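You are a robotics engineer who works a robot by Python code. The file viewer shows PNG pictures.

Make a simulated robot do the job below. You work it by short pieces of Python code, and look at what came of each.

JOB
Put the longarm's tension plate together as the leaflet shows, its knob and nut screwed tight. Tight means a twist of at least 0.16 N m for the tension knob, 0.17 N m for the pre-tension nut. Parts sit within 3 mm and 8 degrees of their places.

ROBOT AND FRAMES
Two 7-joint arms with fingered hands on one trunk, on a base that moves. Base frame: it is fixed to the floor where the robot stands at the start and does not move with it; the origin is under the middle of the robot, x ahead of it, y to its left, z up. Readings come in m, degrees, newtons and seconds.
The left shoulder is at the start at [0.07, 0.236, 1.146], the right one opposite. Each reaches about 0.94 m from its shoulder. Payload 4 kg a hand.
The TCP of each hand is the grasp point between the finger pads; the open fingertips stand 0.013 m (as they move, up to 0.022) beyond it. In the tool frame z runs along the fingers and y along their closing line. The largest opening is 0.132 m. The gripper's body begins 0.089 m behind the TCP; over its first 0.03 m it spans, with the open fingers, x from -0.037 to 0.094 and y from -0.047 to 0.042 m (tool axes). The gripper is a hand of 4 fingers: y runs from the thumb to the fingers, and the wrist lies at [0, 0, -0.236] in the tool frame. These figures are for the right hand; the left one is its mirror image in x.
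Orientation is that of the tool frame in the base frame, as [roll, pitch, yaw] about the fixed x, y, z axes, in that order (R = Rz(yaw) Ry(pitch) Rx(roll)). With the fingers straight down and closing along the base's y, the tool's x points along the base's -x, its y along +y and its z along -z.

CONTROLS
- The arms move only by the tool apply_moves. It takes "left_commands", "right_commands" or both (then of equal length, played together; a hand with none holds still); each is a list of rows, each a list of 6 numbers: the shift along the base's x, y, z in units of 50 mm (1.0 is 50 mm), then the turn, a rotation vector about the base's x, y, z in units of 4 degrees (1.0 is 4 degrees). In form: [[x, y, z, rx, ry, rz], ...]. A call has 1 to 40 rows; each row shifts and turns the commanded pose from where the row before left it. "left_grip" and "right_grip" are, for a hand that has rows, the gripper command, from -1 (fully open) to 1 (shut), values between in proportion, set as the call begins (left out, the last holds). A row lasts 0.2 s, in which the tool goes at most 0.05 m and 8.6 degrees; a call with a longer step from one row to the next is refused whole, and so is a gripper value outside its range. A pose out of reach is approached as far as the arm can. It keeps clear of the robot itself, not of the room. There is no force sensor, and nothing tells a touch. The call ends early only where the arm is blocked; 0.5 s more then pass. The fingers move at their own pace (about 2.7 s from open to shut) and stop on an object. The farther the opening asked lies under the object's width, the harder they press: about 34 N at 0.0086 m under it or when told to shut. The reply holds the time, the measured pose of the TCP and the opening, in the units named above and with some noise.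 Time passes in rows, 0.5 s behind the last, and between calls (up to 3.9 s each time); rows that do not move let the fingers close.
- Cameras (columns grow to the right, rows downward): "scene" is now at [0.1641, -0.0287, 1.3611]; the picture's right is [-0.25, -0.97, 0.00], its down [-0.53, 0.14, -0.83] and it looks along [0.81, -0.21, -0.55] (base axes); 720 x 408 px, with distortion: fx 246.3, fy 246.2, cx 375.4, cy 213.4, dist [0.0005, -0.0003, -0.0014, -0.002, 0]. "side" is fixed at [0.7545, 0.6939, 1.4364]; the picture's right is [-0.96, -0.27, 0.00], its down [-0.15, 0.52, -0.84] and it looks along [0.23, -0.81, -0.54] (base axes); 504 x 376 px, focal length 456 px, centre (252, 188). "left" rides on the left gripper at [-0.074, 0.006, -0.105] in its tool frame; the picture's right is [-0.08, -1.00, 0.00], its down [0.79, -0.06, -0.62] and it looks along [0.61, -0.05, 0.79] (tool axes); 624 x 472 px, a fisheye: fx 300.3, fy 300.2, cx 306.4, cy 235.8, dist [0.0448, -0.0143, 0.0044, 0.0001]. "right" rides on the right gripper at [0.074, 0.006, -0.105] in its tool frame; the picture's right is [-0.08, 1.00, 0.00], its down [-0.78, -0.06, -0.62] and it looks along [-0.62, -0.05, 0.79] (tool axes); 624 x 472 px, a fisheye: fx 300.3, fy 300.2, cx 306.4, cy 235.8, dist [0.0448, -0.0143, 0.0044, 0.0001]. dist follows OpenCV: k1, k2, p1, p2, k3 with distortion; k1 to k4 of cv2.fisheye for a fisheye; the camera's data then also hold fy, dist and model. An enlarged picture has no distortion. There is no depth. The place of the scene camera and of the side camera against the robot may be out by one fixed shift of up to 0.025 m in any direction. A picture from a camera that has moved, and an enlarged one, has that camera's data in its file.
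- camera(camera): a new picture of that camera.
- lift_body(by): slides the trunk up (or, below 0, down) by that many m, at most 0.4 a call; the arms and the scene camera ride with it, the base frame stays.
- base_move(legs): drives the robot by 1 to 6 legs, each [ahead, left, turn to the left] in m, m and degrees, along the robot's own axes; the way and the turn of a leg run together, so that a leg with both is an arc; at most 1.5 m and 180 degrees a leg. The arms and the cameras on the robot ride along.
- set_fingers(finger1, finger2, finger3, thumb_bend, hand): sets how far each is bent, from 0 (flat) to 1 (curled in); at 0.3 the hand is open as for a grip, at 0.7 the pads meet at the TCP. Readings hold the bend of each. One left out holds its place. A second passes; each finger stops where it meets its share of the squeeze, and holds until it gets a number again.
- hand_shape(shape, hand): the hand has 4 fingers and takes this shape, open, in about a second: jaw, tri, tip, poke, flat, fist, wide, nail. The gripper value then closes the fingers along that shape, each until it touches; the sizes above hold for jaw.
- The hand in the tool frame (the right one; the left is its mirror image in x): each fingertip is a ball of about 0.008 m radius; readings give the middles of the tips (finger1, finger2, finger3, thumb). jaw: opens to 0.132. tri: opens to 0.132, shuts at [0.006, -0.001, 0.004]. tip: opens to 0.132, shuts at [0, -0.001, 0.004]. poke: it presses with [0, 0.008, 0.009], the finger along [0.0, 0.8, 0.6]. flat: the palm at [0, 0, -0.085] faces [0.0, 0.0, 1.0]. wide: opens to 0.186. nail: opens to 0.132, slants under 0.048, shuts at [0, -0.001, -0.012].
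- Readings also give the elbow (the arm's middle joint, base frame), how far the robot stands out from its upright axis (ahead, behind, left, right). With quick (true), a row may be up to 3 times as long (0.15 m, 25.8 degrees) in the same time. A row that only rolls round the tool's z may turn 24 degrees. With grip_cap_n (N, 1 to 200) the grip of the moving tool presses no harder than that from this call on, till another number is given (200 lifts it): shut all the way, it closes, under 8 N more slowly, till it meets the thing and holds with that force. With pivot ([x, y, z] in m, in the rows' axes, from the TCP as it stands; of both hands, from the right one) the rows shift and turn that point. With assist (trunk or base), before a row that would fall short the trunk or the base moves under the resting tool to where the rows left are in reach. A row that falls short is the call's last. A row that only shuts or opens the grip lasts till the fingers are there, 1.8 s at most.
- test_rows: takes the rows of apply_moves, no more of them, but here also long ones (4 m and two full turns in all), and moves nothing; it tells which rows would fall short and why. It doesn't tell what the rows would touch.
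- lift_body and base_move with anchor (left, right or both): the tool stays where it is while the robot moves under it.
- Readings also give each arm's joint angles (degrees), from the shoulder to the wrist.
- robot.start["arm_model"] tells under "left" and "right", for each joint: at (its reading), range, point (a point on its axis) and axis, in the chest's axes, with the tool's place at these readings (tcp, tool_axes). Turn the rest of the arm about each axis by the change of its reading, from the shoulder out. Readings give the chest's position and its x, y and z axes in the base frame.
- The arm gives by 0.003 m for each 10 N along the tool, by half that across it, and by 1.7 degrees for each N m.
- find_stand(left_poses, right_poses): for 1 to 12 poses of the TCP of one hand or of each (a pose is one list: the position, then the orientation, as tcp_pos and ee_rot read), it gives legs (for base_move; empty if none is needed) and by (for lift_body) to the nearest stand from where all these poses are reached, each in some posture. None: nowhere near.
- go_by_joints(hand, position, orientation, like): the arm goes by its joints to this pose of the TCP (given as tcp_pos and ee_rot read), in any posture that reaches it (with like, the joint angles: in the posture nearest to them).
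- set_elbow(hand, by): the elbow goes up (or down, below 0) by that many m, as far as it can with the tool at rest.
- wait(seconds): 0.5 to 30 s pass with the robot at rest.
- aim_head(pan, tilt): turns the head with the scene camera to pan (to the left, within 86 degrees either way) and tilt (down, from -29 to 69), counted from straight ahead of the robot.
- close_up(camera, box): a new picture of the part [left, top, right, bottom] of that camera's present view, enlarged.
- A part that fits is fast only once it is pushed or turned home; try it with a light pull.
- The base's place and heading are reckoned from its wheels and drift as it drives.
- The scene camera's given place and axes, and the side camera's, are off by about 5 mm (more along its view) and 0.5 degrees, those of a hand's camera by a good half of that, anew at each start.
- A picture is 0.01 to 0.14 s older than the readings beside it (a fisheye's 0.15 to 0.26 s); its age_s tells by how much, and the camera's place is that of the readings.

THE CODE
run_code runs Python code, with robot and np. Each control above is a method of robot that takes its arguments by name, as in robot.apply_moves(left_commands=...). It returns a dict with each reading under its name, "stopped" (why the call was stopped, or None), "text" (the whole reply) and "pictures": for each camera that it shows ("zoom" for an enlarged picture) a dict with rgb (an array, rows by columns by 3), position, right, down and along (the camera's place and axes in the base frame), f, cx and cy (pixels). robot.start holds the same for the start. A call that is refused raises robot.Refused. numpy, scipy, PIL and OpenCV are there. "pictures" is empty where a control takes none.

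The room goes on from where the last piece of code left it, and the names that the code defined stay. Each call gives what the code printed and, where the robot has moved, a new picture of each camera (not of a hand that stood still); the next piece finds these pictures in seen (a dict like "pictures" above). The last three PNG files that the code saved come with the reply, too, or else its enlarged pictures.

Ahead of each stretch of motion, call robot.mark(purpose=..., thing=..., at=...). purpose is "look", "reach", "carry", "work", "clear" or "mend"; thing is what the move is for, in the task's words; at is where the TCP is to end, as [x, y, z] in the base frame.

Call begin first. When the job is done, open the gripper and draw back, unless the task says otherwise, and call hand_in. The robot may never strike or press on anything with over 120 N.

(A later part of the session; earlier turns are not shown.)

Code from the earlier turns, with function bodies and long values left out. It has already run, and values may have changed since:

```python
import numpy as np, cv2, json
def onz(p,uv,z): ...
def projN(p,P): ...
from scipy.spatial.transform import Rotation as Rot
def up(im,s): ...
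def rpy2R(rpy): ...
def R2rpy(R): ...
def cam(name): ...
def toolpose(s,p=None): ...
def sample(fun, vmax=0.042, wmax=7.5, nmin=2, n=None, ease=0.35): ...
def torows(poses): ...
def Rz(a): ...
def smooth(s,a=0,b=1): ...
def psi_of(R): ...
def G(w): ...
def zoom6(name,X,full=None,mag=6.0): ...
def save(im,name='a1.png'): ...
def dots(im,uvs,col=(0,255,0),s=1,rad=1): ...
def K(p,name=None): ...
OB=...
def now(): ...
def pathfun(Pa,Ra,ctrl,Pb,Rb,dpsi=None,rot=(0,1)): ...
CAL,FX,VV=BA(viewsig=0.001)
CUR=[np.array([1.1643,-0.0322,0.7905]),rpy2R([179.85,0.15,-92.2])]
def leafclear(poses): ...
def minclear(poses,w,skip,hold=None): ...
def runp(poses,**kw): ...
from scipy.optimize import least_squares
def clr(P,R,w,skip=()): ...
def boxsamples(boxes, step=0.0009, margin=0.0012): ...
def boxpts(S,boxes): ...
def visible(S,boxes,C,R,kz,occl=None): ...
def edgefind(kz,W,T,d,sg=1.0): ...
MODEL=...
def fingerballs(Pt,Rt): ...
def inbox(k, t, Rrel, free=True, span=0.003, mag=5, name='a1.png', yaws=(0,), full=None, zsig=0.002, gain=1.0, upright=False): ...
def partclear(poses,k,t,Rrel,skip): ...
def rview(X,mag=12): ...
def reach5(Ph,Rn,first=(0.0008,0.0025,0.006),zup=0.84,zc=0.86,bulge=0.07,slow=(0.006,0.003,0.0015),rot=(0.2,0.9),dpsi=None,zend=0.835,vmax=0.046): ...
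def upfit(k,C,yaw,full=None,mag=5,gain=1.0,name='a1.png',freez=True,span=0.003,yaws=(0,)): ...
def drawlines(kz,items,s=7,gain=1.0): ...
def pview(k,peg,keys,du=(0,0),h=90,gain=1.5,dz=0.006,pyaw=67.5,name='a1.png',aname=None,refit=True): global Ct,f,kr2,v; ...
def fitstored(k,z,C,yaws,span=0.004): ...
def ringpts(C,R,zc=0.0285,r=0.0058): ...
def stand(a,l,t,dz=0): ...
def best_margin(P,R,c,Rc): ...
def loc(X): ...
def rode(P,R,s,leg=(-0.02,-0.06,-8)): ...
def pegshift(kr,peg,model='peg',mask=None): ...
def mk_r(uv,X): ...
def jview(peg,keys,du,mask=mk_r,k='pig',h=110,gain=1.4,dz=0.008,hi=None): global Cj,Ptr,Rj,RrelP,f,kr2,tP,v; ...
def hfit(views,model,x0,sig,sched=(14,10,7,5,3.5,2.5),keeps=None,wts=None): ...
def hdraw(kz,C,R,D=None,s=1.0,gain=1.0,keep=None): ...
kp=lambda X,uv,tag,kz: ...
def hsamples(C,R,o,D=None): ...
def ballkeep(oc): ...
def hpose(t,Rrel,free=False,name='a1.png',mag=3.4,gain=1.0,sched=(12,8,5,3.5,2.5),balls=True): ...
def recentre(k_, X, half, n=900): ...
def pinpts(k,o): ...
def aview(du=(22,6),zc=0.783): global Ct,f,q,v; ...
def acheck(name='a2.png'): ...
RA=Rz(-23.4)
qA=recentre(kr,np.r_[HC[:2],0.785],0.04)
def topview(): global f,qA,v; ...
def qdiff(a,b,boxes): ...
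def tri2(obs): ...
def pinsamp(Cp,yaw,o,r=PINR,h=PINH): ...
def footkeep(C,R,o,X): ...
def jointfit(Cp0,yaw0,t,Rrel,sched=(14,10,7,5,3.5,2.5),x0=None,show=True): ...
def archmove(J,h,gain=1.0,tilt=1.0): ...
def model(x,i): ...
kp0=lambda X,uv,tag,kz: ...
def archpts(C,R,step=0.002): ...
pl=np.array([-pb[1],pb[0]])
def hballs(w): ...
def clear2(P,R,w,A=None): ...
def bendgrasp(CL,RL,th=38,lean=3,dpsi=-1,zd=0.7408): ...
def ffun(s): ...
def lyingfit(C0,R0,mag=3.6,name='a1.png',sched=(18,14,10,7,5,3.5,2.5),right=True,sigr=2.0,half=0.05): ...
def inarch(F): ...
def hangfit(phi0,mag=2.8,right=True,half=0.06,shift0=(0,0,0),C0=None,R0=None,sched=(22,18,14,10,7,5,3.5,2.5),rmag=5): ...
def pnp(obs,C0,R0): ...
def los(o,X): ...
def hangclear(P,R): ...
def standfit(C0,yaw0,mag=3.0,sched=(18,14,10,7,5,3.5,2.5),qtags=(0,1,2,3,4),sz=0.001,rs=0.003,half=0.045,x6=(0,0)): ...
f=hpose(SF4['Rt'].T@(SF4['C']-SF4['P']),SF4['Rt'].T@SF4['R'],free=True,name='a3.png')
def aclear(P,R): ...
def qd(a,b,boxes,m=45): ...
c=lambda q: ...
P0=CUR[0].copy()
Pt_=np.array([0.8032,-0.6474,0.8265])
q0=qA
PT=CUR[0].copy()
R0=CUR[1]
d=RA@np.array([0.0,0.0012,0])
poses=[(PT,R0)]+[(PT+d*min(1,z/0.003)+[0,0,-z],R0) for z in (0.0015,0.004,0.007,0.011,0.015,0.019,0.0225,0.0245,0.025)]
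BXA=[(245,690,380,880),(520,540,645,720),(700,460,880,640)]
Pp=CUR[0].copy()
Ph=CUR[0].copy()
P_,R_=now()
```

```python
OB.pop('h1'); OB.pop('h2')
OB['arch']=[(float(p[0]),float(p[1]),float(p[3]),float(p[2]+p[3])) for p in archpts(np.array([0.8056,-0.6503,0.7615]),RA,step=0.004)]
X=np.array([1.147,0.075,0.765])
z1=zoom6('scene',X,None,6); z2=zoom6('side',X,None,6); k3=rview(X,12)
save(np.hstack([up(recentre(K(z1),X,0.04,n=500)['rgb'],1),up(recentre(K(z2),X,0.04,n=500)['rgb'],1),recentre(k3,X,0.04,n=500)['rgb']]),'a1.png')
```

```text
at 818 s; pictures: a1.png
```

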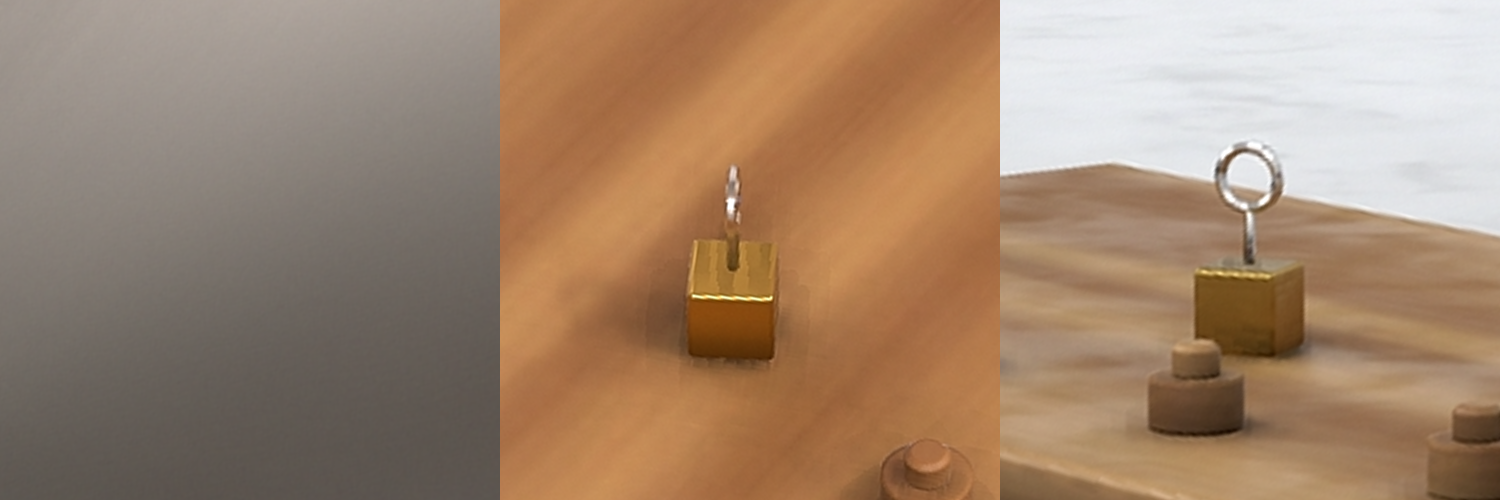

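```python
Xp,e=tri2([(recentre(K(z2),X,0.04,n=500),(233,268)),(recentre(k3,X,0.04,n=500),(250,266))]); print(Xp,e,onz(recentre(K(z2),X,0.04,n=500),(233,268),0.7637))
print(MODEL['pig'])
Rn=rpy2R([177.5,0,209]); Ph=np.array([1.1478,0.0765,0.792])
Pa,Ra=CUR[0].copy(),CUR[1]
ctrl=[Pa+[0,0,0.055],Pa+[0.002,0.004,0.075],np.array([0.83,-0.52,0.895]),np.array([0.95,-0.22,0.86]),np.r_[Ph[:2]-[0.01,0.01],0.85],np.r_[Ph[:2],0.83]]
FP=sample(pathfun(Pa,Ra,ctrl,Ph,Rn,rot=(0.2,0.9)),vmax=0.046,wmax=7,ease=0.28)
print(len(FP),minclear(FP[2:],0.04,()),leafclear(FP),robot.test_rows(left_commands=torows(FP))['text'][:200])
print([clr(P,R,0.055 if i<3 else 0.028)[0] for i,(P,R) in enumerate(FP)])
```

```text
[1.1488 0.0772 0.7619] [0.0, 0.0] [1.1478 0.0789 0.7637]
[(0, 0, 0, 0.0134, 0.0134, 0.0134)]
23 (0.0114, 'pig1') 0.121 every row is in reach
left fingertips at the last pose, as now bent (base frame): [[1.12, 0.171, 0.804], [1.13, 0.105, 0.789], [1.079, 0.15, 0.806], [1.165, 0.043, 0.787]]
[(0.0091, 'arch'), (0.019, 'arch'), (0.0294, 'main'), (0.0271, 'main'), (0.0337, 'main'), (0.0597, 'main'), (0.0579, 'pre'), (0.0665, 'pre'), (0.0924, 'pre'), (0.1134, 'plate'), (0.1155, 'desk'), (0.1123, 'desk'), (0.109, 'desk'), (0.1054, 'desk'), (0.0983, 'board'), (0.09, 'pin_red'), (0.0755, 'pin_dish'), (0.0718, 'pin_felt2'), (0.0605, 'pin_felt2'), (0.0534, 'pig1'), (0.026, 'pig1'), (0.0111, 'pig1'), (0.0054, 'pig1')]
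at 818 s; pictures: scene, side
```

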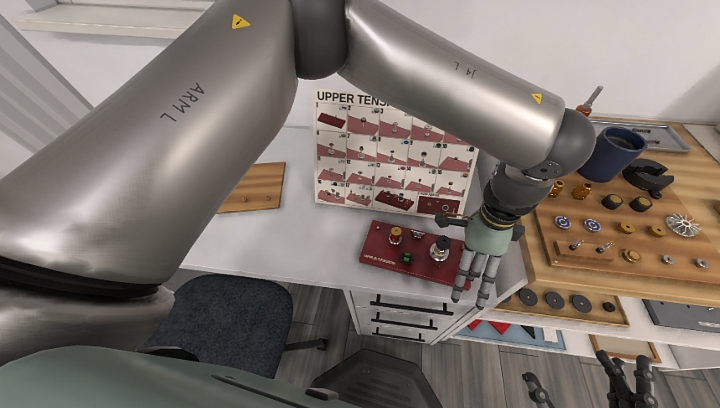

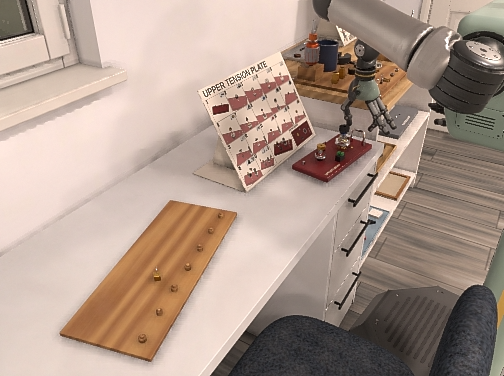

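```python
Ph=np.array([1.1482,0.0780,0.797])
ctrl=[Pa+[0,0,0.055],Pa+[0.002,0.004,0.075],np.array([0.83,-0.52,0.895]),np.array([0.95,-0.22,0.86]),np.r_[Ph[:2]-[0.01,0.01],0.85],np.r_[Ph[:2],0.83]]
FP=sample(pathfun(Pa,Ra,ctrl,Ph,Rn,rot=(0.2,0.9)),vmax=0.046,wmax=7,ease=0.28)
print(clr(np.r_[Ph[:2],0.7642],Rn,0.028,('pig1',)),clr(np.r_[Ph[:2],0.7642],Rn,0.0134,('pig1',)))
robot.mark(purpose='reach',thing='last pigtail guide',at=[1.1482,0.078,0.764])
r=runp(FP,grip=G(0.028),cap=7.5,hold=1)
f=upfit('pig',[1.1482,0.078,0.7497],29,freez=False,span=0.006,yaws=(-4,0,4))
```

```text
((0.0074, 'desk'), np.float64(0.332)) ((0.0077, 'desk'), np.float64(0.332))
rows 23 t 823.7 stopped None P [1.148  0.0775 0.7983] err mm [-0.25 -0.51  1.26] rpy [ 177.75    0.07 -150.76] w 0.0291 tips [-0.0001, 0.0216, 0.0054] [-0.0001, -0.0245, 0.0041] q [109.2, 66.1, -135.2, 54.2, -73.0, 20.3, -140.2]
pig base in tool [-0.0001 -0.0032  0.0485] world yaw 28.7 C [1.1487 0.0764 0.7497] score 0.68 res 0.3 P-cmd [-0.2 -0.5  1.3]
at 824 s; pictures: scene, right, left, side, a1.png
```

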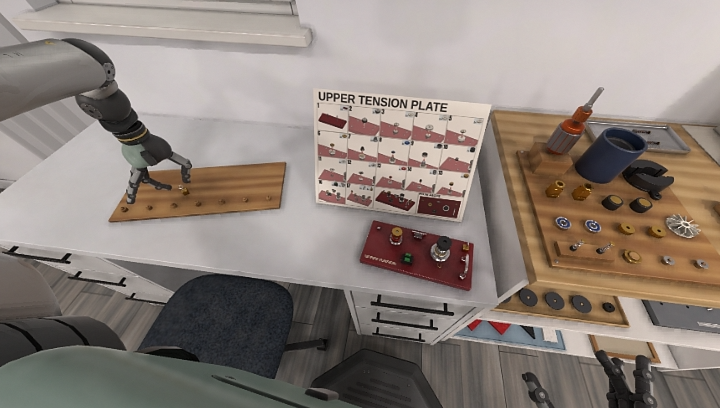

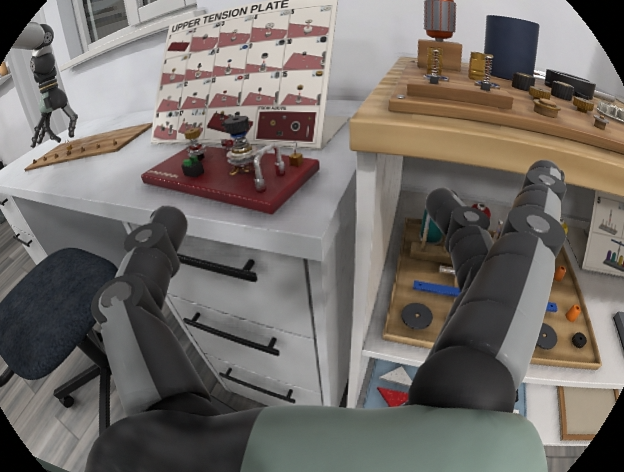

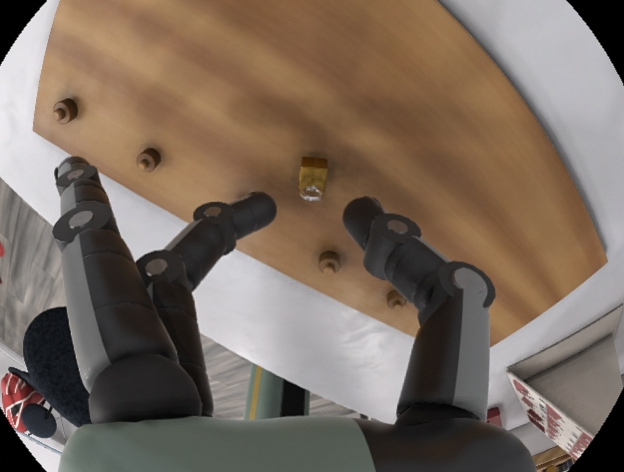

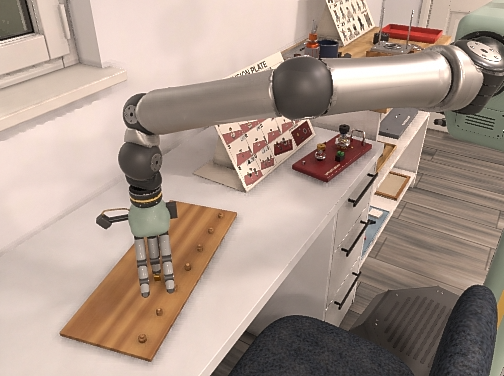

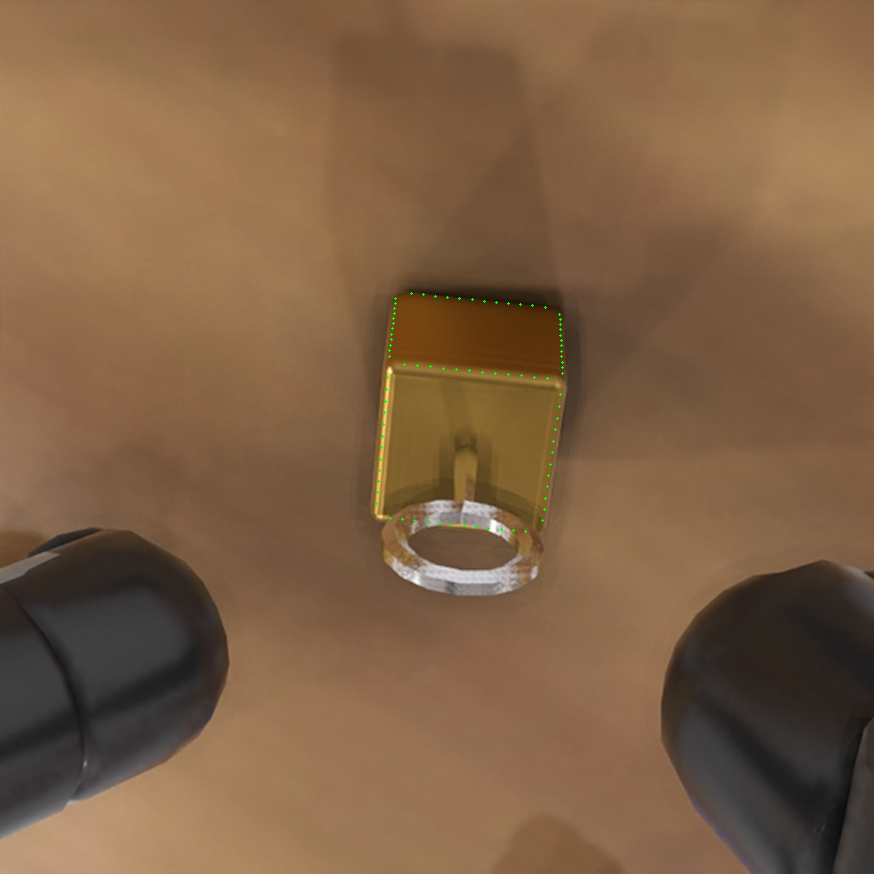

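```python
Pa,Ra=CUR[0].copy(),CUR[1]; Rg=Rz(-0.5)@Ra
d=f['R']@(f['t']-np.array([0,-0.0014,0.0150]))
poses=sample(lambda s:(Pa+np.r_[d[:2]*smooth(s,0,0.5),d[2]*s],Rz(-0.5*s)@Ra),vmax=0.009,ease=0.35)
r=runp(poses,hold=0)
f=upfit('pig',f['C'],28.7,freez=True,span=0.003)
zs=recentre(K(zoom6('scene',f['C'],None,6)),f['C']+[0,0,0.012],0.035,n=700); save(zs['rgb'],'a2.png')
```

```text
rows 6 t 825.2 stopped None P [1.1489 0.075  0.7646] err mm [ 0.35 -2.57  1.14] rpy [ 177.88   -0.06 -151.17] w 0.0286 tips [-0.0001, 0.0216, 0.0054] [-0.0001, -0.0245, 0.0041] q [101.2, 65.4, -130.0, 51.5, -70.2, 20.1, -140.7]
pig base in tool [-0.0001 -0.0001  0.0166] world yaw 28.1 C [1.1487 0.0756 0.7481] score 0.69 res 0.25 P-cmd [ 0.4 -2.6  1.1]
at 825 s; pictures: scene, left, side, a1.png, a2.png
```

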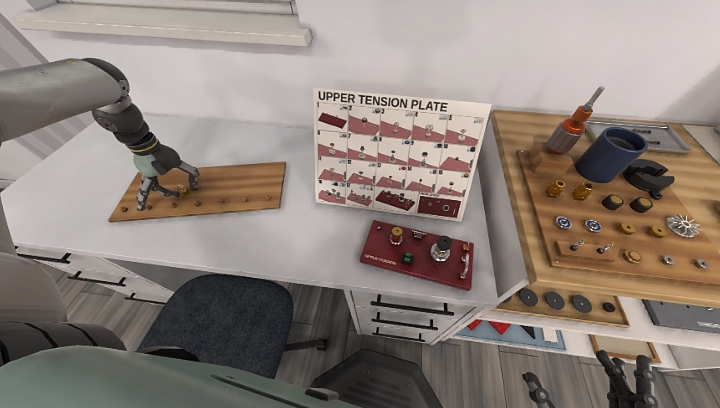

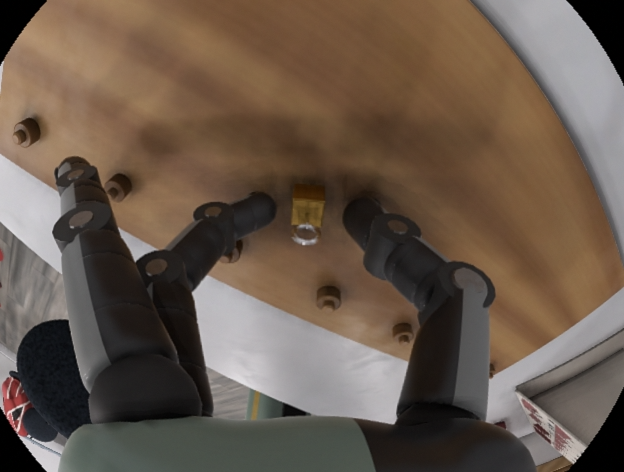

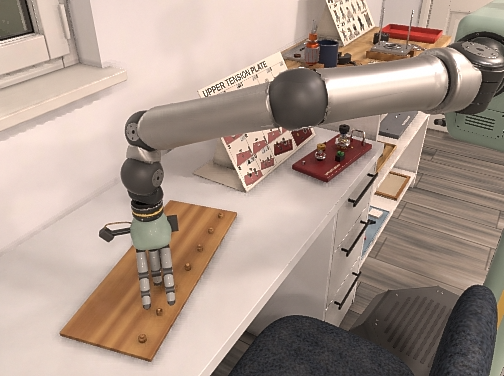

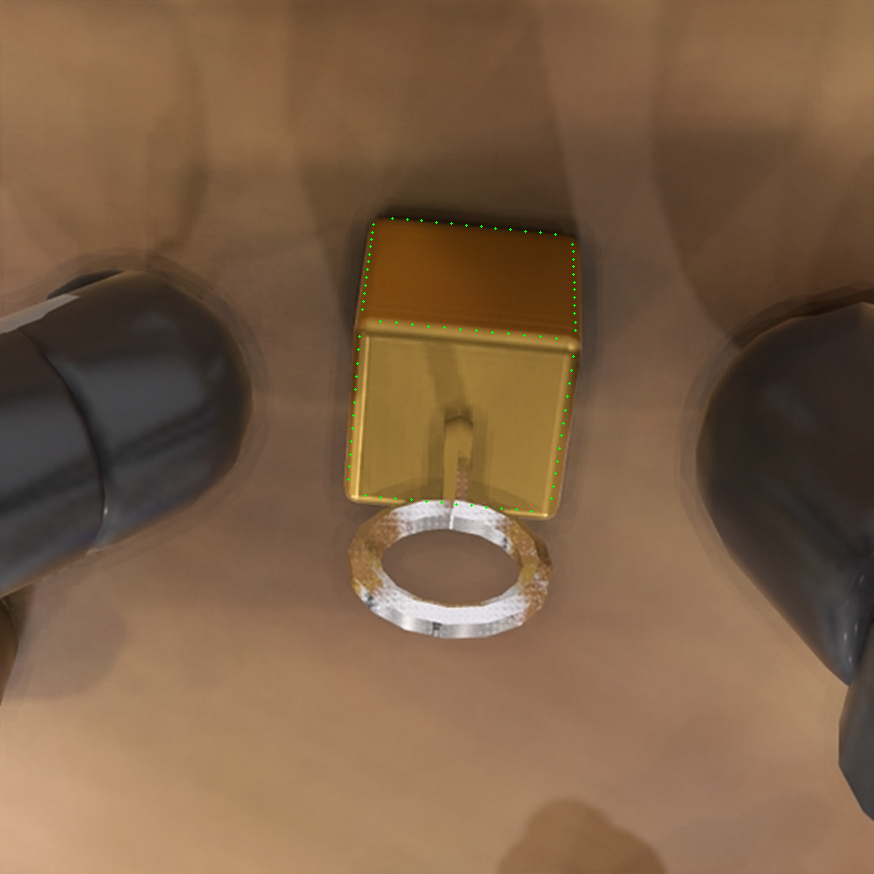

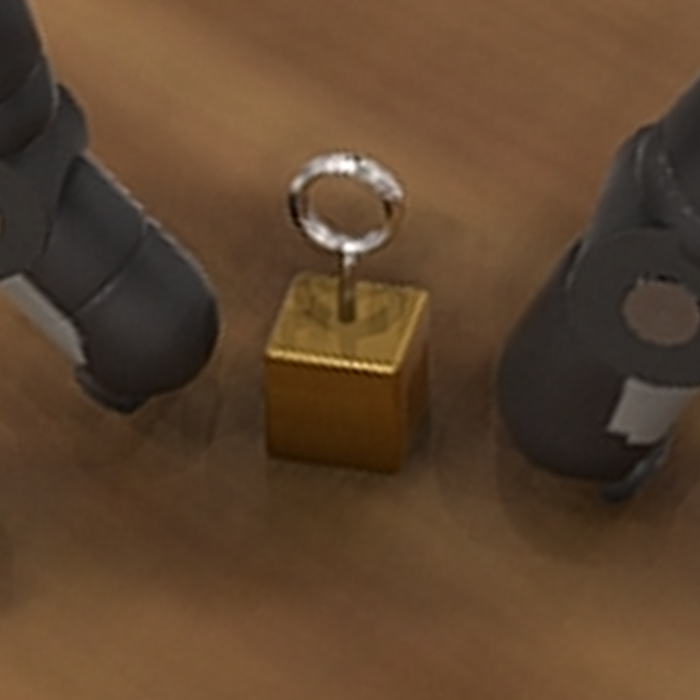

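```python
Pa,Ra=CUR[0].copy(),CUR[1]; d=f['R']@np.array([-0.0006,0.0010,0.0009])
r=runp([(Pa,Ra),(Pa+d,Ra)]+[(Pa+d,Ra)]*4,grip=G(0.003),cap=7.5)
f=inbox('pig',[-0.0005,-0.0013,0.0143],f['Rrel'],zsig=0.001)
zs=recentre(K(zoom6('scene',f['C'],None,6)),f['C']+[0,0,0.012],0.035,n=700); save(zs['rgb'],'a2.png')
```

```text
rows 5 t 826.6 stopped None P [1.15   0.0761 0.7651] err mm [ 1.4  -2.7   2.46] rpy [ 178.15   -0.01 -151.22] w 0.0117 tips [-0.0003, 0.0122, 0.0051] [0.0002, -0.0145, 0.003] q [101.0, 65.4, -129.9, 51.3, -69.9, 20.5, -140.9]
pig base in tool [-0.0016 -0.0008  0.013 ] yaw in tool 179.2 world yaw 29.6 n [1.4 2.1] C [1.1516 0.0765 0.7521] score 0.69 res 0.21
at 827 s; pictures: scene, left, side, a1.png, a2.png
```

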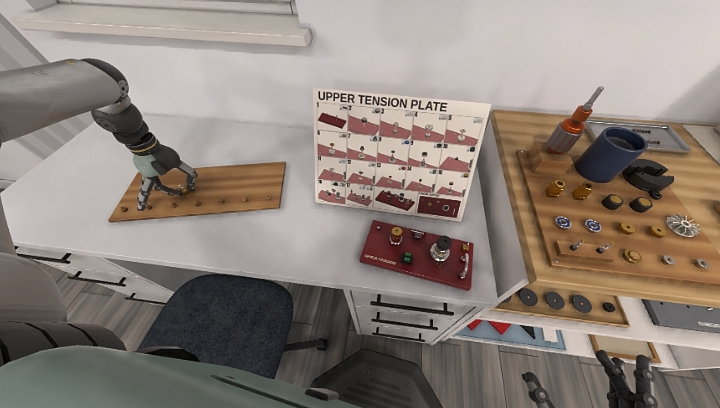

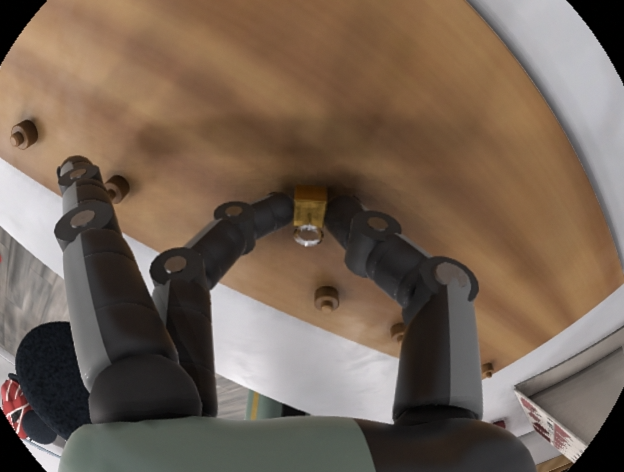

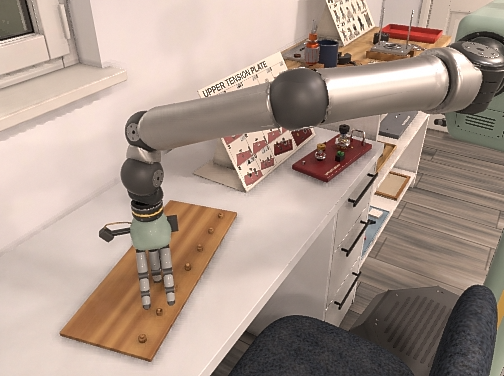

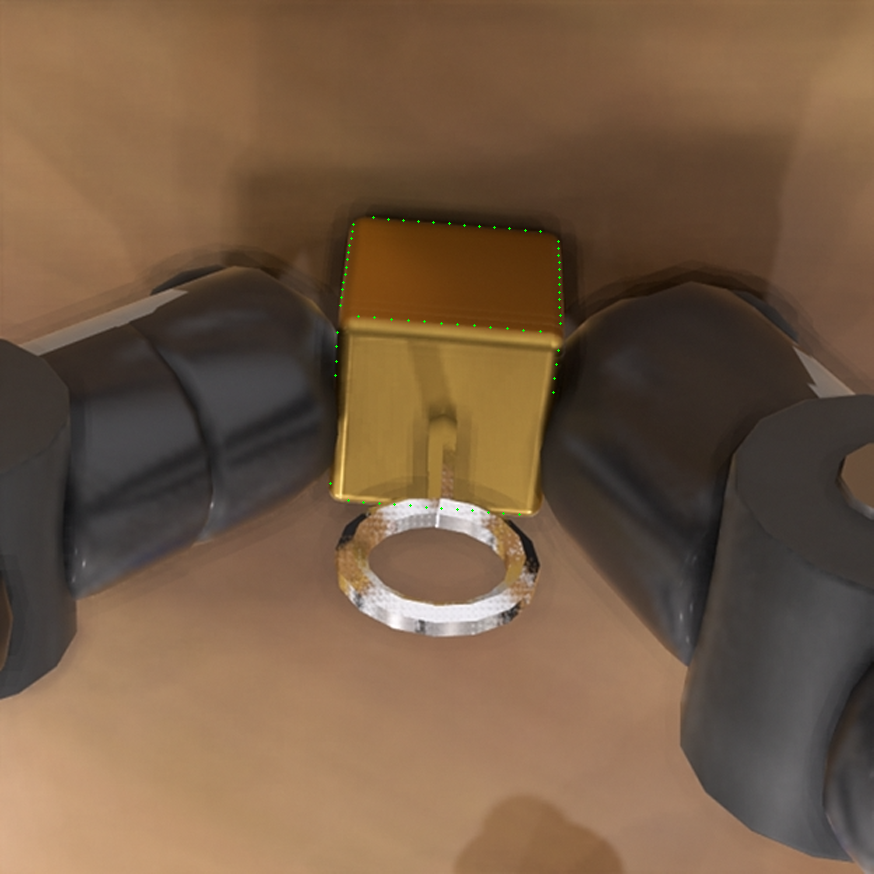

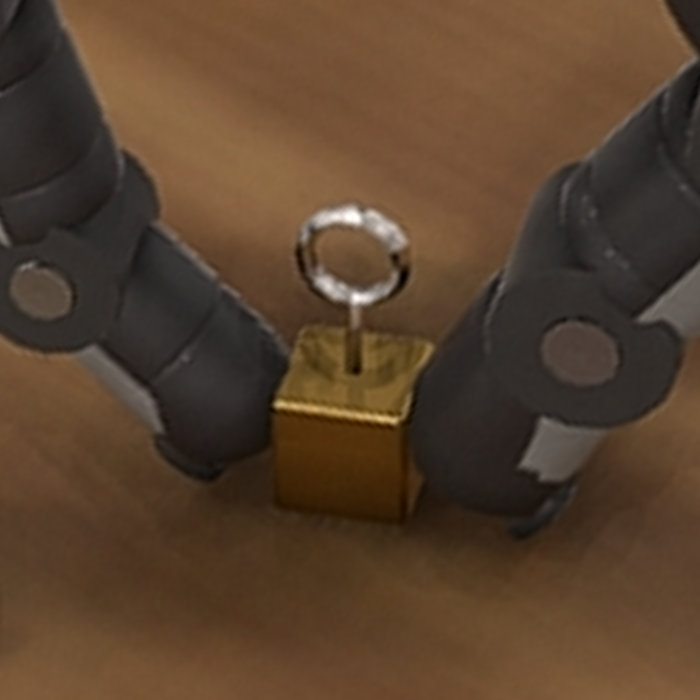

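```python
OB.pop('pig1',None)
tP=np.array([-0.0018,-0.0008,0.0150]); RrelP=f['R'].T@Rz(29.2); f['t']=tP.copy(); f['Rrel']=RrelP.copy()
Rh=rpy2R([177.5,0,-113.7]); XL=np.array([0.9438,-0.4703,0.7695])
Pe=XL+[0,0,0.009]-Rh@tP-np.array([0.0003,-0.0012,0.0]); Pa,Ra=CUR[0].copy(),CUR[1]
ctrl=[Pa+[0,0,0.055],Pa+[-0.01,-0.01,0.07],np.array([0.99,-0.20,0.845]),np.array([0.925,-0.42,0.845]),Pe+[0,0,0.055]]
FP=sample(pathfun(Pa,Ra,ctrl,Pe,Rh,rot=(0.15,0.85)),vmax=0.036,wmax=7,ease=0.2)
print(len(FP),Pe,minclear(FP[2:],0.0134,()),partclear(FP[2:-2],'pig',tP,RrelP,()),leafclear(FP),robot.test_rows(left_commands=torows(FP))['text'][:30])
print(clr(Pe-[0,0,0.017],Rh,0.0134,('pegL',)),clr(Pe-[0,0,0.017],Rh,0.028,('pegL',)))
print(np.array([p for p,_ in FP]).round(3).tolist())
```

```text
23 [ 0.9426 -0.4707  0.7935] (0.0119, 'pegL') (0.0285, 'pegL') 0.046 every row is in reach
left fin
((-0.0, 'plate'), np.float64(0.038)) ((-0.0003, 'plate'), np.float64(0.038))
[[1.149, 0.079, 0.763], [1.148, 0.079, 0.77], [1.147, 0.076, 0.784], [1.14, 0.064, 0.8], [1.127, 0.041, 0.811], [1.111, 0.01, 0.819], [1.096, -0.021, 0.824], [1.08, -0.053, 0.828], [1.066, -0.086, 0.832], [1.051, -0.118, 0.834], [1.037, -0.151, 0.836], [1.023, -0.184, 0.838], [1.01, -0.217, 0.839], [0.997, -0.25, 0.84], [0.985, -0.284, 0.84], [0.974, -0.318, 0.84], [0.964, -0.352, 0.839], [0.954, -0.387, 0.838], [0.947, -0.421, 0.834], [0.943, -0.448, 0.826], [0.942, -0.465, 0.814], [0.943, -0.47, 0.801], [0.943, -0.471, 0.794]]
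at 827 s; pictures: scene, side
```

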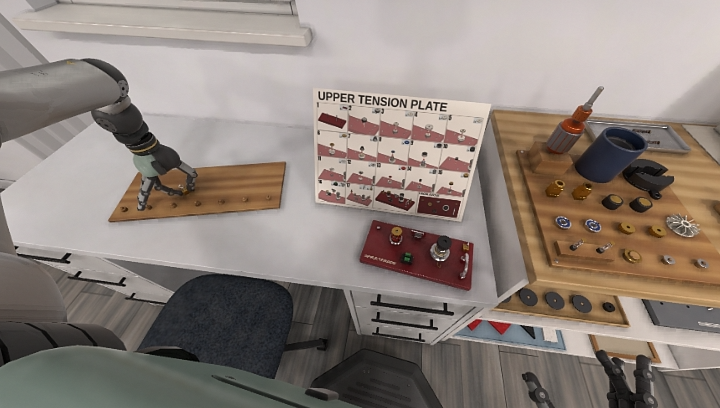

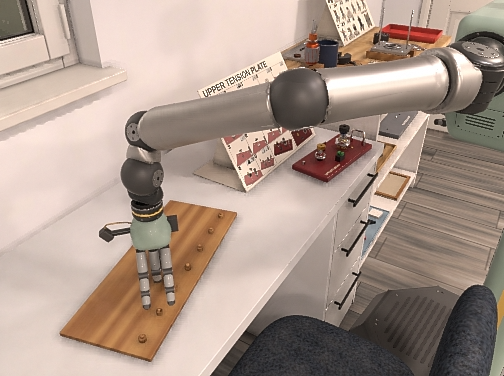

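```python
robot.mark(purpose='carry',thing='last pigtail guide onto the left peg',at=[0.9426,-0.4707,0.7765])
FP2=[FP[0],(Pa+[0,0,0.0025],Ra)]+FP[1:]
r=runp(FP2,cap=9,hold=2)
f=inbox('pig',tP,RrelP,zsig=0.0005,name='a1.png')
kr=rview(XL+[0,0,0.008],14); qq=recentre(kr,XL+[0,0,0.008],0.03,n=800); save(np.clip(qq['rgb']*1.3,0,255).astype(np.uint8),'a2.png')
zs=recentre(K(zoom6('side',XL,None,6)),XL+[0,0,0.008],0.035,n=700); save(zs['rgb'],'a3.png')
print(MODEL['peg'])
```

```text
rows 25 t 832.3 stopped None P [ 0.9441 -0.4723  0.794 ] err mm [ 1.41 -1.58  0.43] rpy [ 177.67   -0.09 -113.55] w 0.0115 tips [-0.0003, 0.0122, 0.0051] [0.0008, -0.0142, 0.0027] q [104.2, 24.3, -116.0, 105.3, -67.8, 9.6, -11.6]
pig base in tool [-0.0004 -0.0019  0.0144] yaw in tool 179.0 world yaw 67.4 n [-1.3 -0.6] C [ 0.9454 -0.4725  0.7795] score 0.73 res 0.11
[(0, 0, 0, 0.0056, 0.0056, 0.008)]
at 832 s; pictures: scene, right, left, side, a1.png, a2.png, a3.png
```

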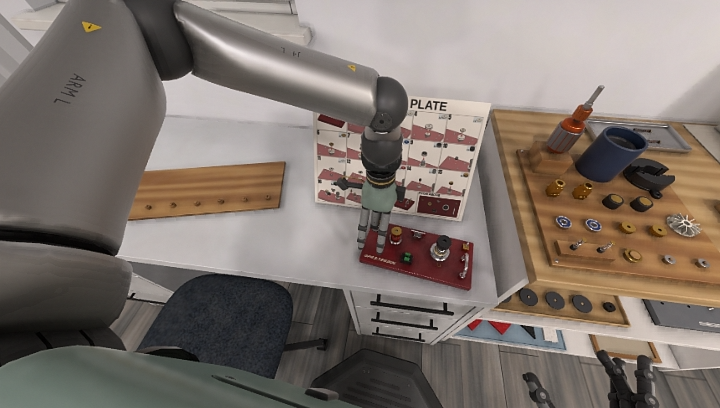

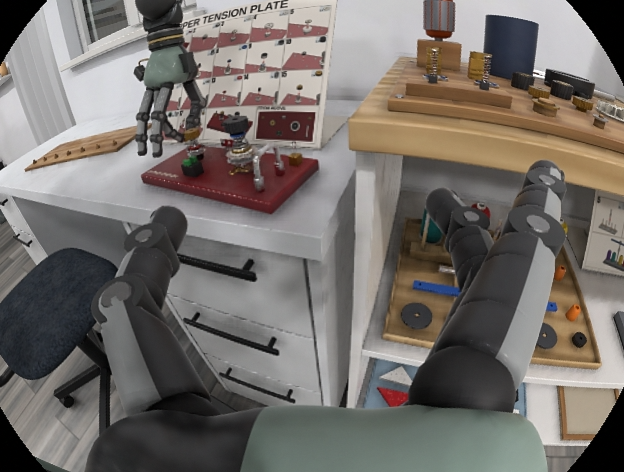

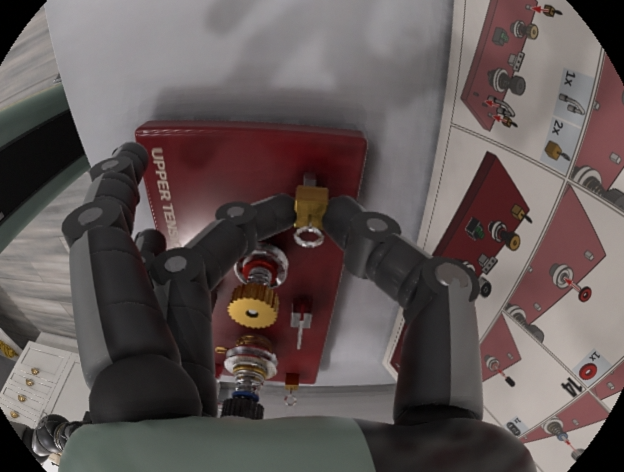

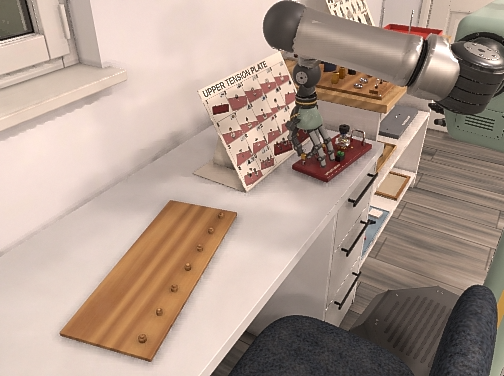

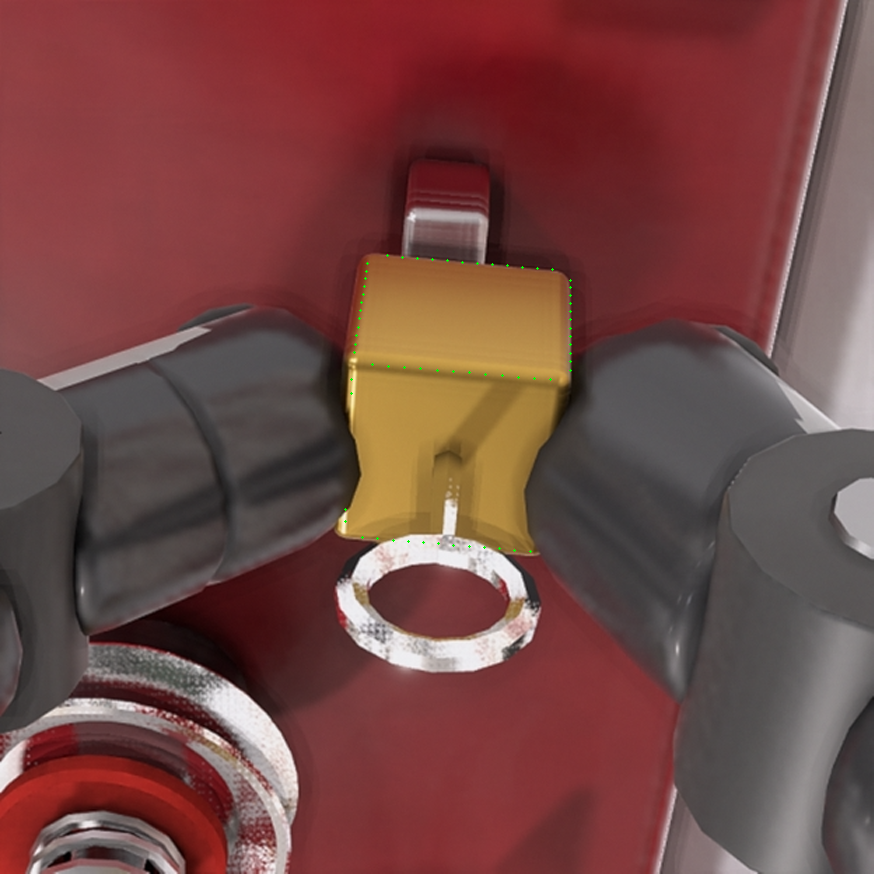

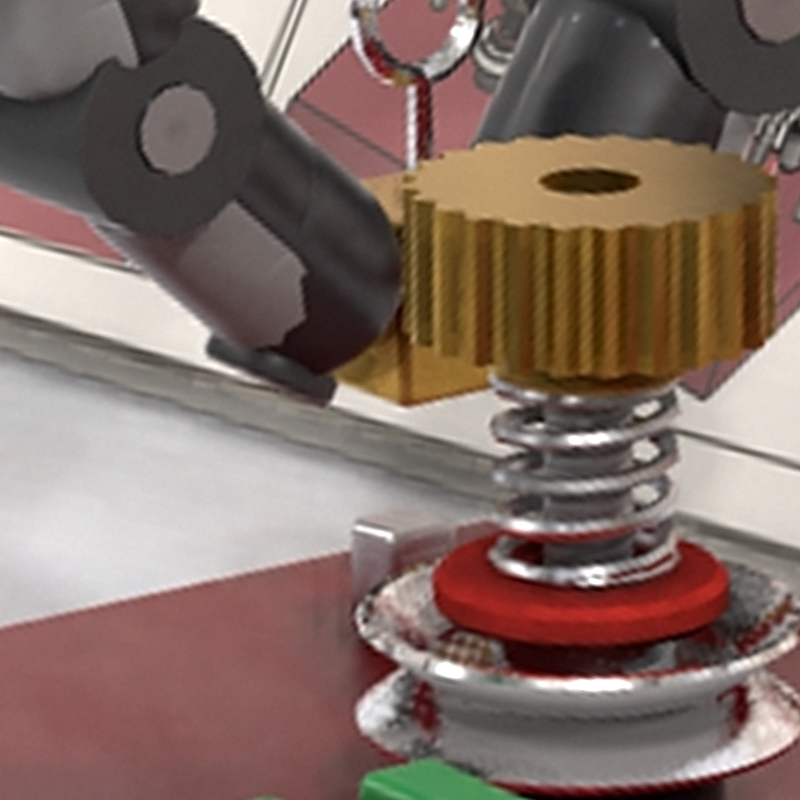

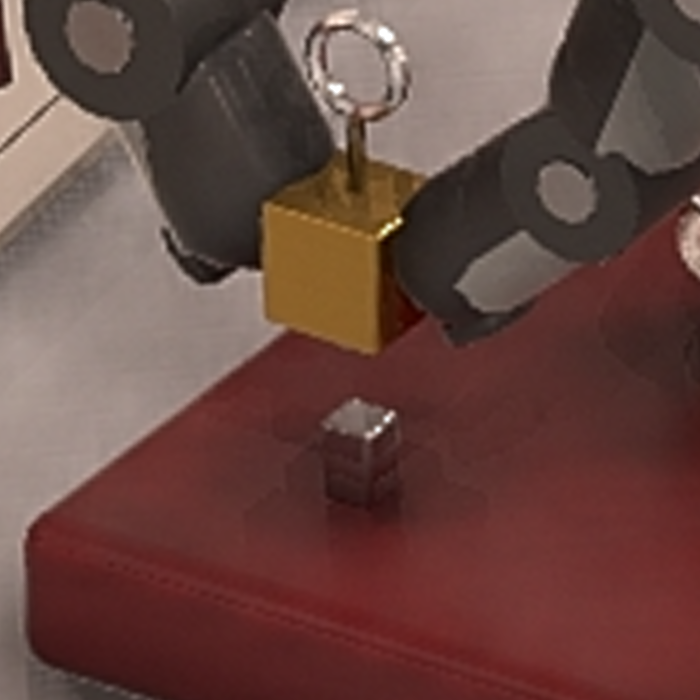

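```python
def pigjoint(Cp0,t,Rrel,sched=(10,7,5,3.5,2.5),x0=None,pyaw=66.7,pegsig=0.002,mr=None):
    full=cam('left'); Pt,Rt=toolpose('left',full); C0=Pt+Rt@t; R0=Rt@Rrel; Xc=Cp0+[0,0,0.016]; oc=fingerballs(Pt,Rt)
    kl=K(zoom6('left',C0+[0,0,0.008],full,6)); kr=recentre(rview(Xc,14),Xc,0.022,n=330); ks=recentre(K(zoom6('side',Xc,None,12)),Xc,0.025,n=250)
    V=[kl,kr,ks]; bc,bp=MODEL['pig'],MODEL['peg']; Sc,Sp=boxsamples(bc),boxsamples(bp)
    sig=np.array([.002,.002,.0012,2,2,2,pegsig,pegsig,0.001,.003,.003,.003,.003]); x=np.zeros(13) if x0 is None else x0.copy()
    def obj(x,i):
        sh=0 if i==0 else np.array(V[i]['right'])*x[7+2*i]+np.array(V[i]['down'])*x[8+2*i]
        return (bc,C0+x[:3]+sh,Rot.from_rotvec(np.radians(x[3:6])).as_matrix()@R0),(bp,Cp0+x[6:9]+sh,Rz(pyaw))
    pre=np.r_[FX['pre'][:2]+[0,-0.0018]]
    def prefree(k,X):
        o=np.array(k['position']); m=np.ones(len(X),bool)
        for z,rr in [(z,0.0165) for z in np.arange(0.768,0.783,0.002)]+[(z,0.0075) for z in np.arange(0.783,0.799,0.002)]+[(z,0.0138) for z in np.arange(0.798,0.8105,0.002)]:
            p=o+(X-o)*((z-o[2])/(X[:,2]-o[2]))[:,None]; m&=~((np.linalg.norm(p[:,:2]-pre,axis=1)<rr)&(z>X[:,2]))
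        return m
    for d in sched:
        D=[]
        for i,k in enumerate(V):
            oo=obj(x,i); hull=cv2.convexHull(projN(k,oo[0][1]+boxpts(Sc,bc)@oo[0][2].T)[0].astype(np.float32))
            for j,S in enumerate((Sc,Sp)):
                bx,C,R=oo[j]; vis,sil=visible(S,bx,C,R,k,oc); X=C+boxpts(S,bx)@R.T
                if j==1: vis&=np.array([cv2.pointPolygonTest(hull,(float(u),float(v_)),True)<-3 for u,v_ in projN(k,X)[0]])
                if i==1: vis&=prefree(k,X)
                if vis.sum()<2: continue
                q,n,w=edgefind(k,X[vis],R.T[S[vis][:,1].astype(int)],d); D.append((i,j,S[vis],q,n,w*np.where(sil[vis],1.0,0.7)))
        def res(x):
            out=[x/sig]
            for i,j,S,q,n,w in D:
                bx,C,R=obj(x,i)[j]; e=((projN(V[i],C+boxpts(S,bx)@R.T)[0]-q)*n).sum(1)*w/1.5; fs=max(d/4,0.7); out.append(np.sign(e)*fs*np.sqrt(np.log1p((e/fs)**2)))
            return np.concatenate(out)
        s=least_squares(res,x,x_scale=sig); x=s.x
    (_,C,R),(_,Cp,_)=obj(x,0); Rp=Rz(pyaw)
    print('cube-peg mm',((C-Cp)*1e3).round(2),'along plate(left,front)',((C-Cp)@Rp*1e3).round(2),'yaw',round(psi_of(R),1),'n',np.degrees(R[:2,2]).round(1),'t',Rt.T@(C-Pt),'peg',Cp,'shifts',(x[9:]*1e3).round(1),'P-cmd',((Pt-CUR[0])*1e3).round(1))
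    ims=[]
    for i,k in enumerate(V):
        sc_=600/k['rgb'].shape[0]; im=cv2.resize(np.clip(k['rgb']*1.3,0,255).astype(np.uint8),(600,600),interpolation=cv2.INTER_CUBIC)
        for ii,j,S,q,n,w in D:
            if ii==i: bx,C_,R_=obj(x,i)[j]; dots(im,[tuple(u) for u in projN(k,C_+boxpts(S,bx)@R_.T)[0]],s=sc_,col=((0,255,0),(0,255,255))[j],rad=1)
        ims.append(im)
    save(np.hstack(ims),'a1.png')
    return dict(C=C,R=R,Cp=Cp,t=Rt.T@(C-Pt),Rrel=Rt.T@R,x=x,P=Pt,Rt=Rt,V=V)
PJ=pigjoint(np.array([0.9445,-0.4700,0.7615]),f['t'],f['Rrel'],sched=(16,12,9,7,5,3.5,2.5))
```

```text
cube-peg mm [ 0.78 -2.26 18.87] along plate(left,front) [-1.77 -1.61 18.87] yaw 66.8 n [-1.3 -0.5] t [-0.001  -0.0017  0.0132] peg [ 0.9448 -0.4696  0.7618] shifts [-0.1  1.   2.  -0.2] P-cmd [ 1.4 -1.6  0.4]
at 832 s; pictures: a1.png
```

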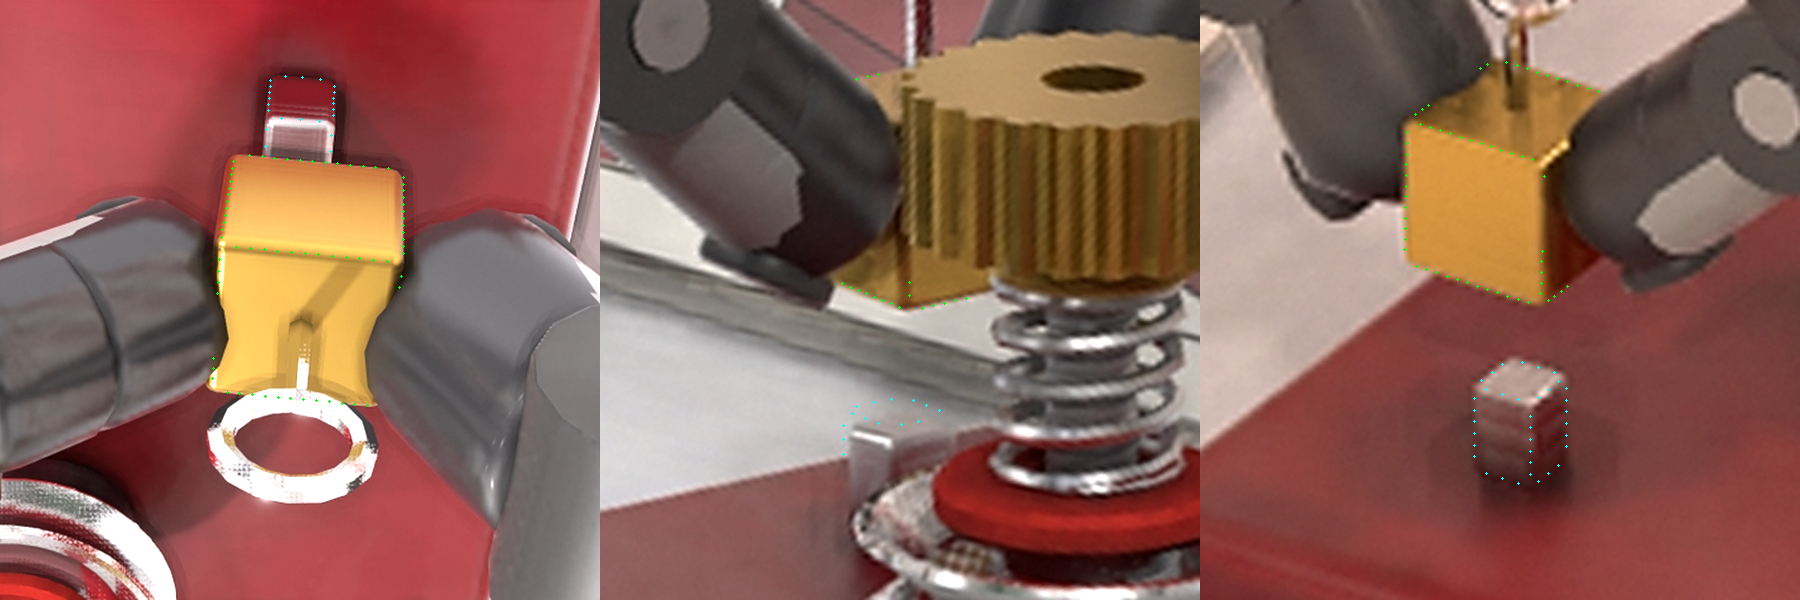

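```python
x0=PJ['x'].copy(); x0[6:9]+=np.r_[-0.0009*pl,-0.0013]; 
PJ=pigjoint(np.array([0.9445,-0.4700,0.7615]),f['t'],f['Rrel'],sched=(6,5,3.5,2.5),x0=x0)
```

```text
cube-peg mm [ 0.81 -2.07 19.24] along plate(left,front) [-1.59 -1.56 19.24] yaw 66.7 n [-1.3 -0.5] t [-0.0011 -0.0017  0.0131] peg [ 0.9448 -0.4697  0.7615] shifts [ 0.   1.1  2.  -0.1] P-cmd [ 1.4 -1.6  0.4]
at 832 s; pictures: a1.png
```

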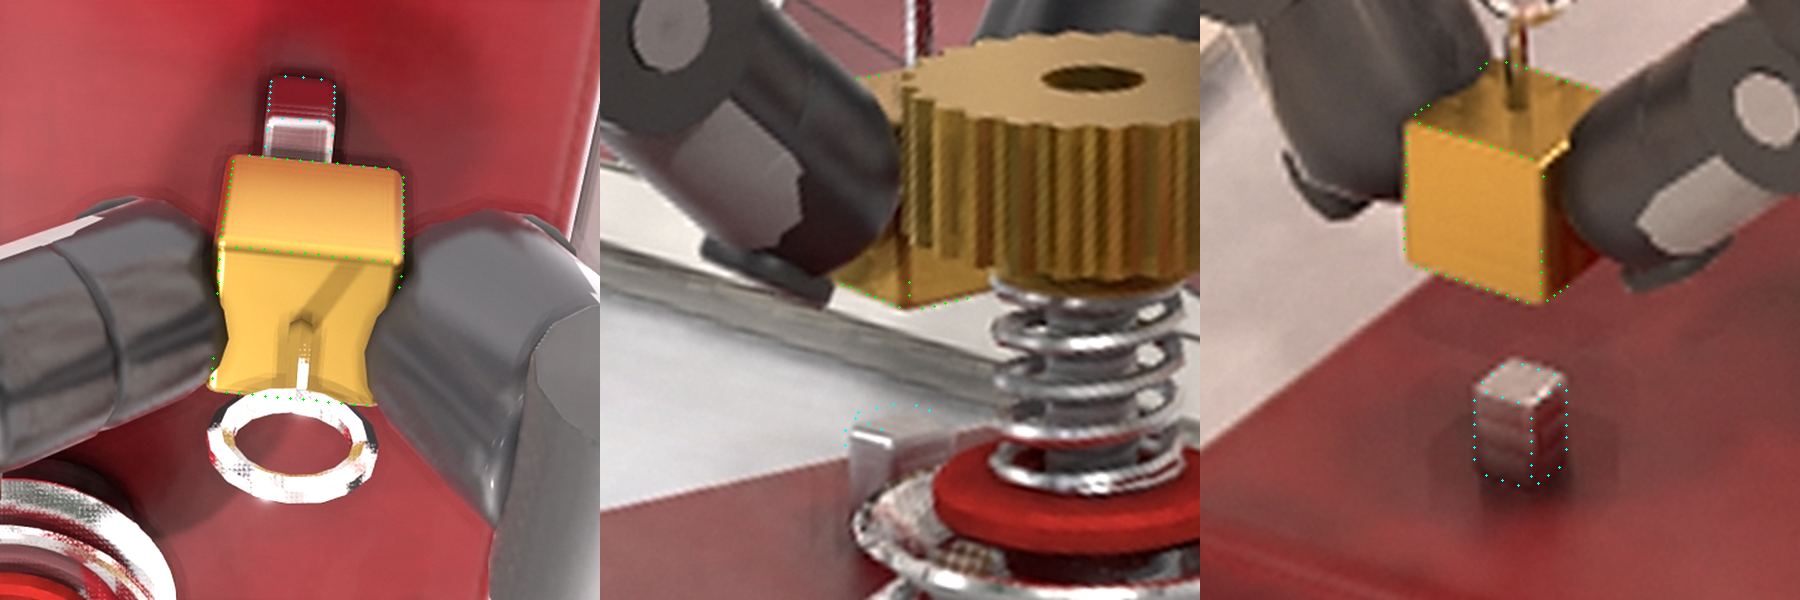

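```python
Pa,Ra=CUR[0].copy(),CUR[1]; d=np.array([-0.0003,0.0019,-0.0086]); Rg=Rot.from_rotvec(np.radians([-0.4,1.0,0])).as_matrix()@Ra
d=d+(Ra-Rg)@PJ['t']
r=runp([(Pa,Ra)]+[(Pa+np.r_[d[:2]*a,d[2]*b],Rg) for a,b in ((0.6,0.25),(1,0.7),(1,1))],hold=1)
PJ=pigjoint(PJ['Cp'],PJ['t'],PJ['Rrel'],sched=(9,7,5,3.5,2.5),x0=np.r_[np.zeros(9),PJ['x'][9:]],pegsig=0.0007)
```

```text
rows 4 t 833.2 stopped None P [ 0.9427 -0.4691  0.7851] err mm [ 0.08 -0.41  0.17] rpy [ 176.83   -0.53 -113.52] w 0.0115 tips [-0.0003, 0.0122, 0.0051] [0.0008, -0.0142, 0.0027] q [103.1, 24.7, -116.4, 104.7, -67.1, 9.5, -12.6]
cube-peg mm [ 0.03  1.28 11.99] along plate(left,front) [ 1.18  0.48 11.99] yaw 67.1 n [-0.5 -0.2] t [-0.0011 -0.0017  0.0131] peg [ 0.9439 -0.4699  0.76  ] shifts [ 0.7  0.   1.3 -0.5] P-cmd [ 0.1 -0.4  0.2]
at 833 s; pictures: scene, left, side, a1.png
```

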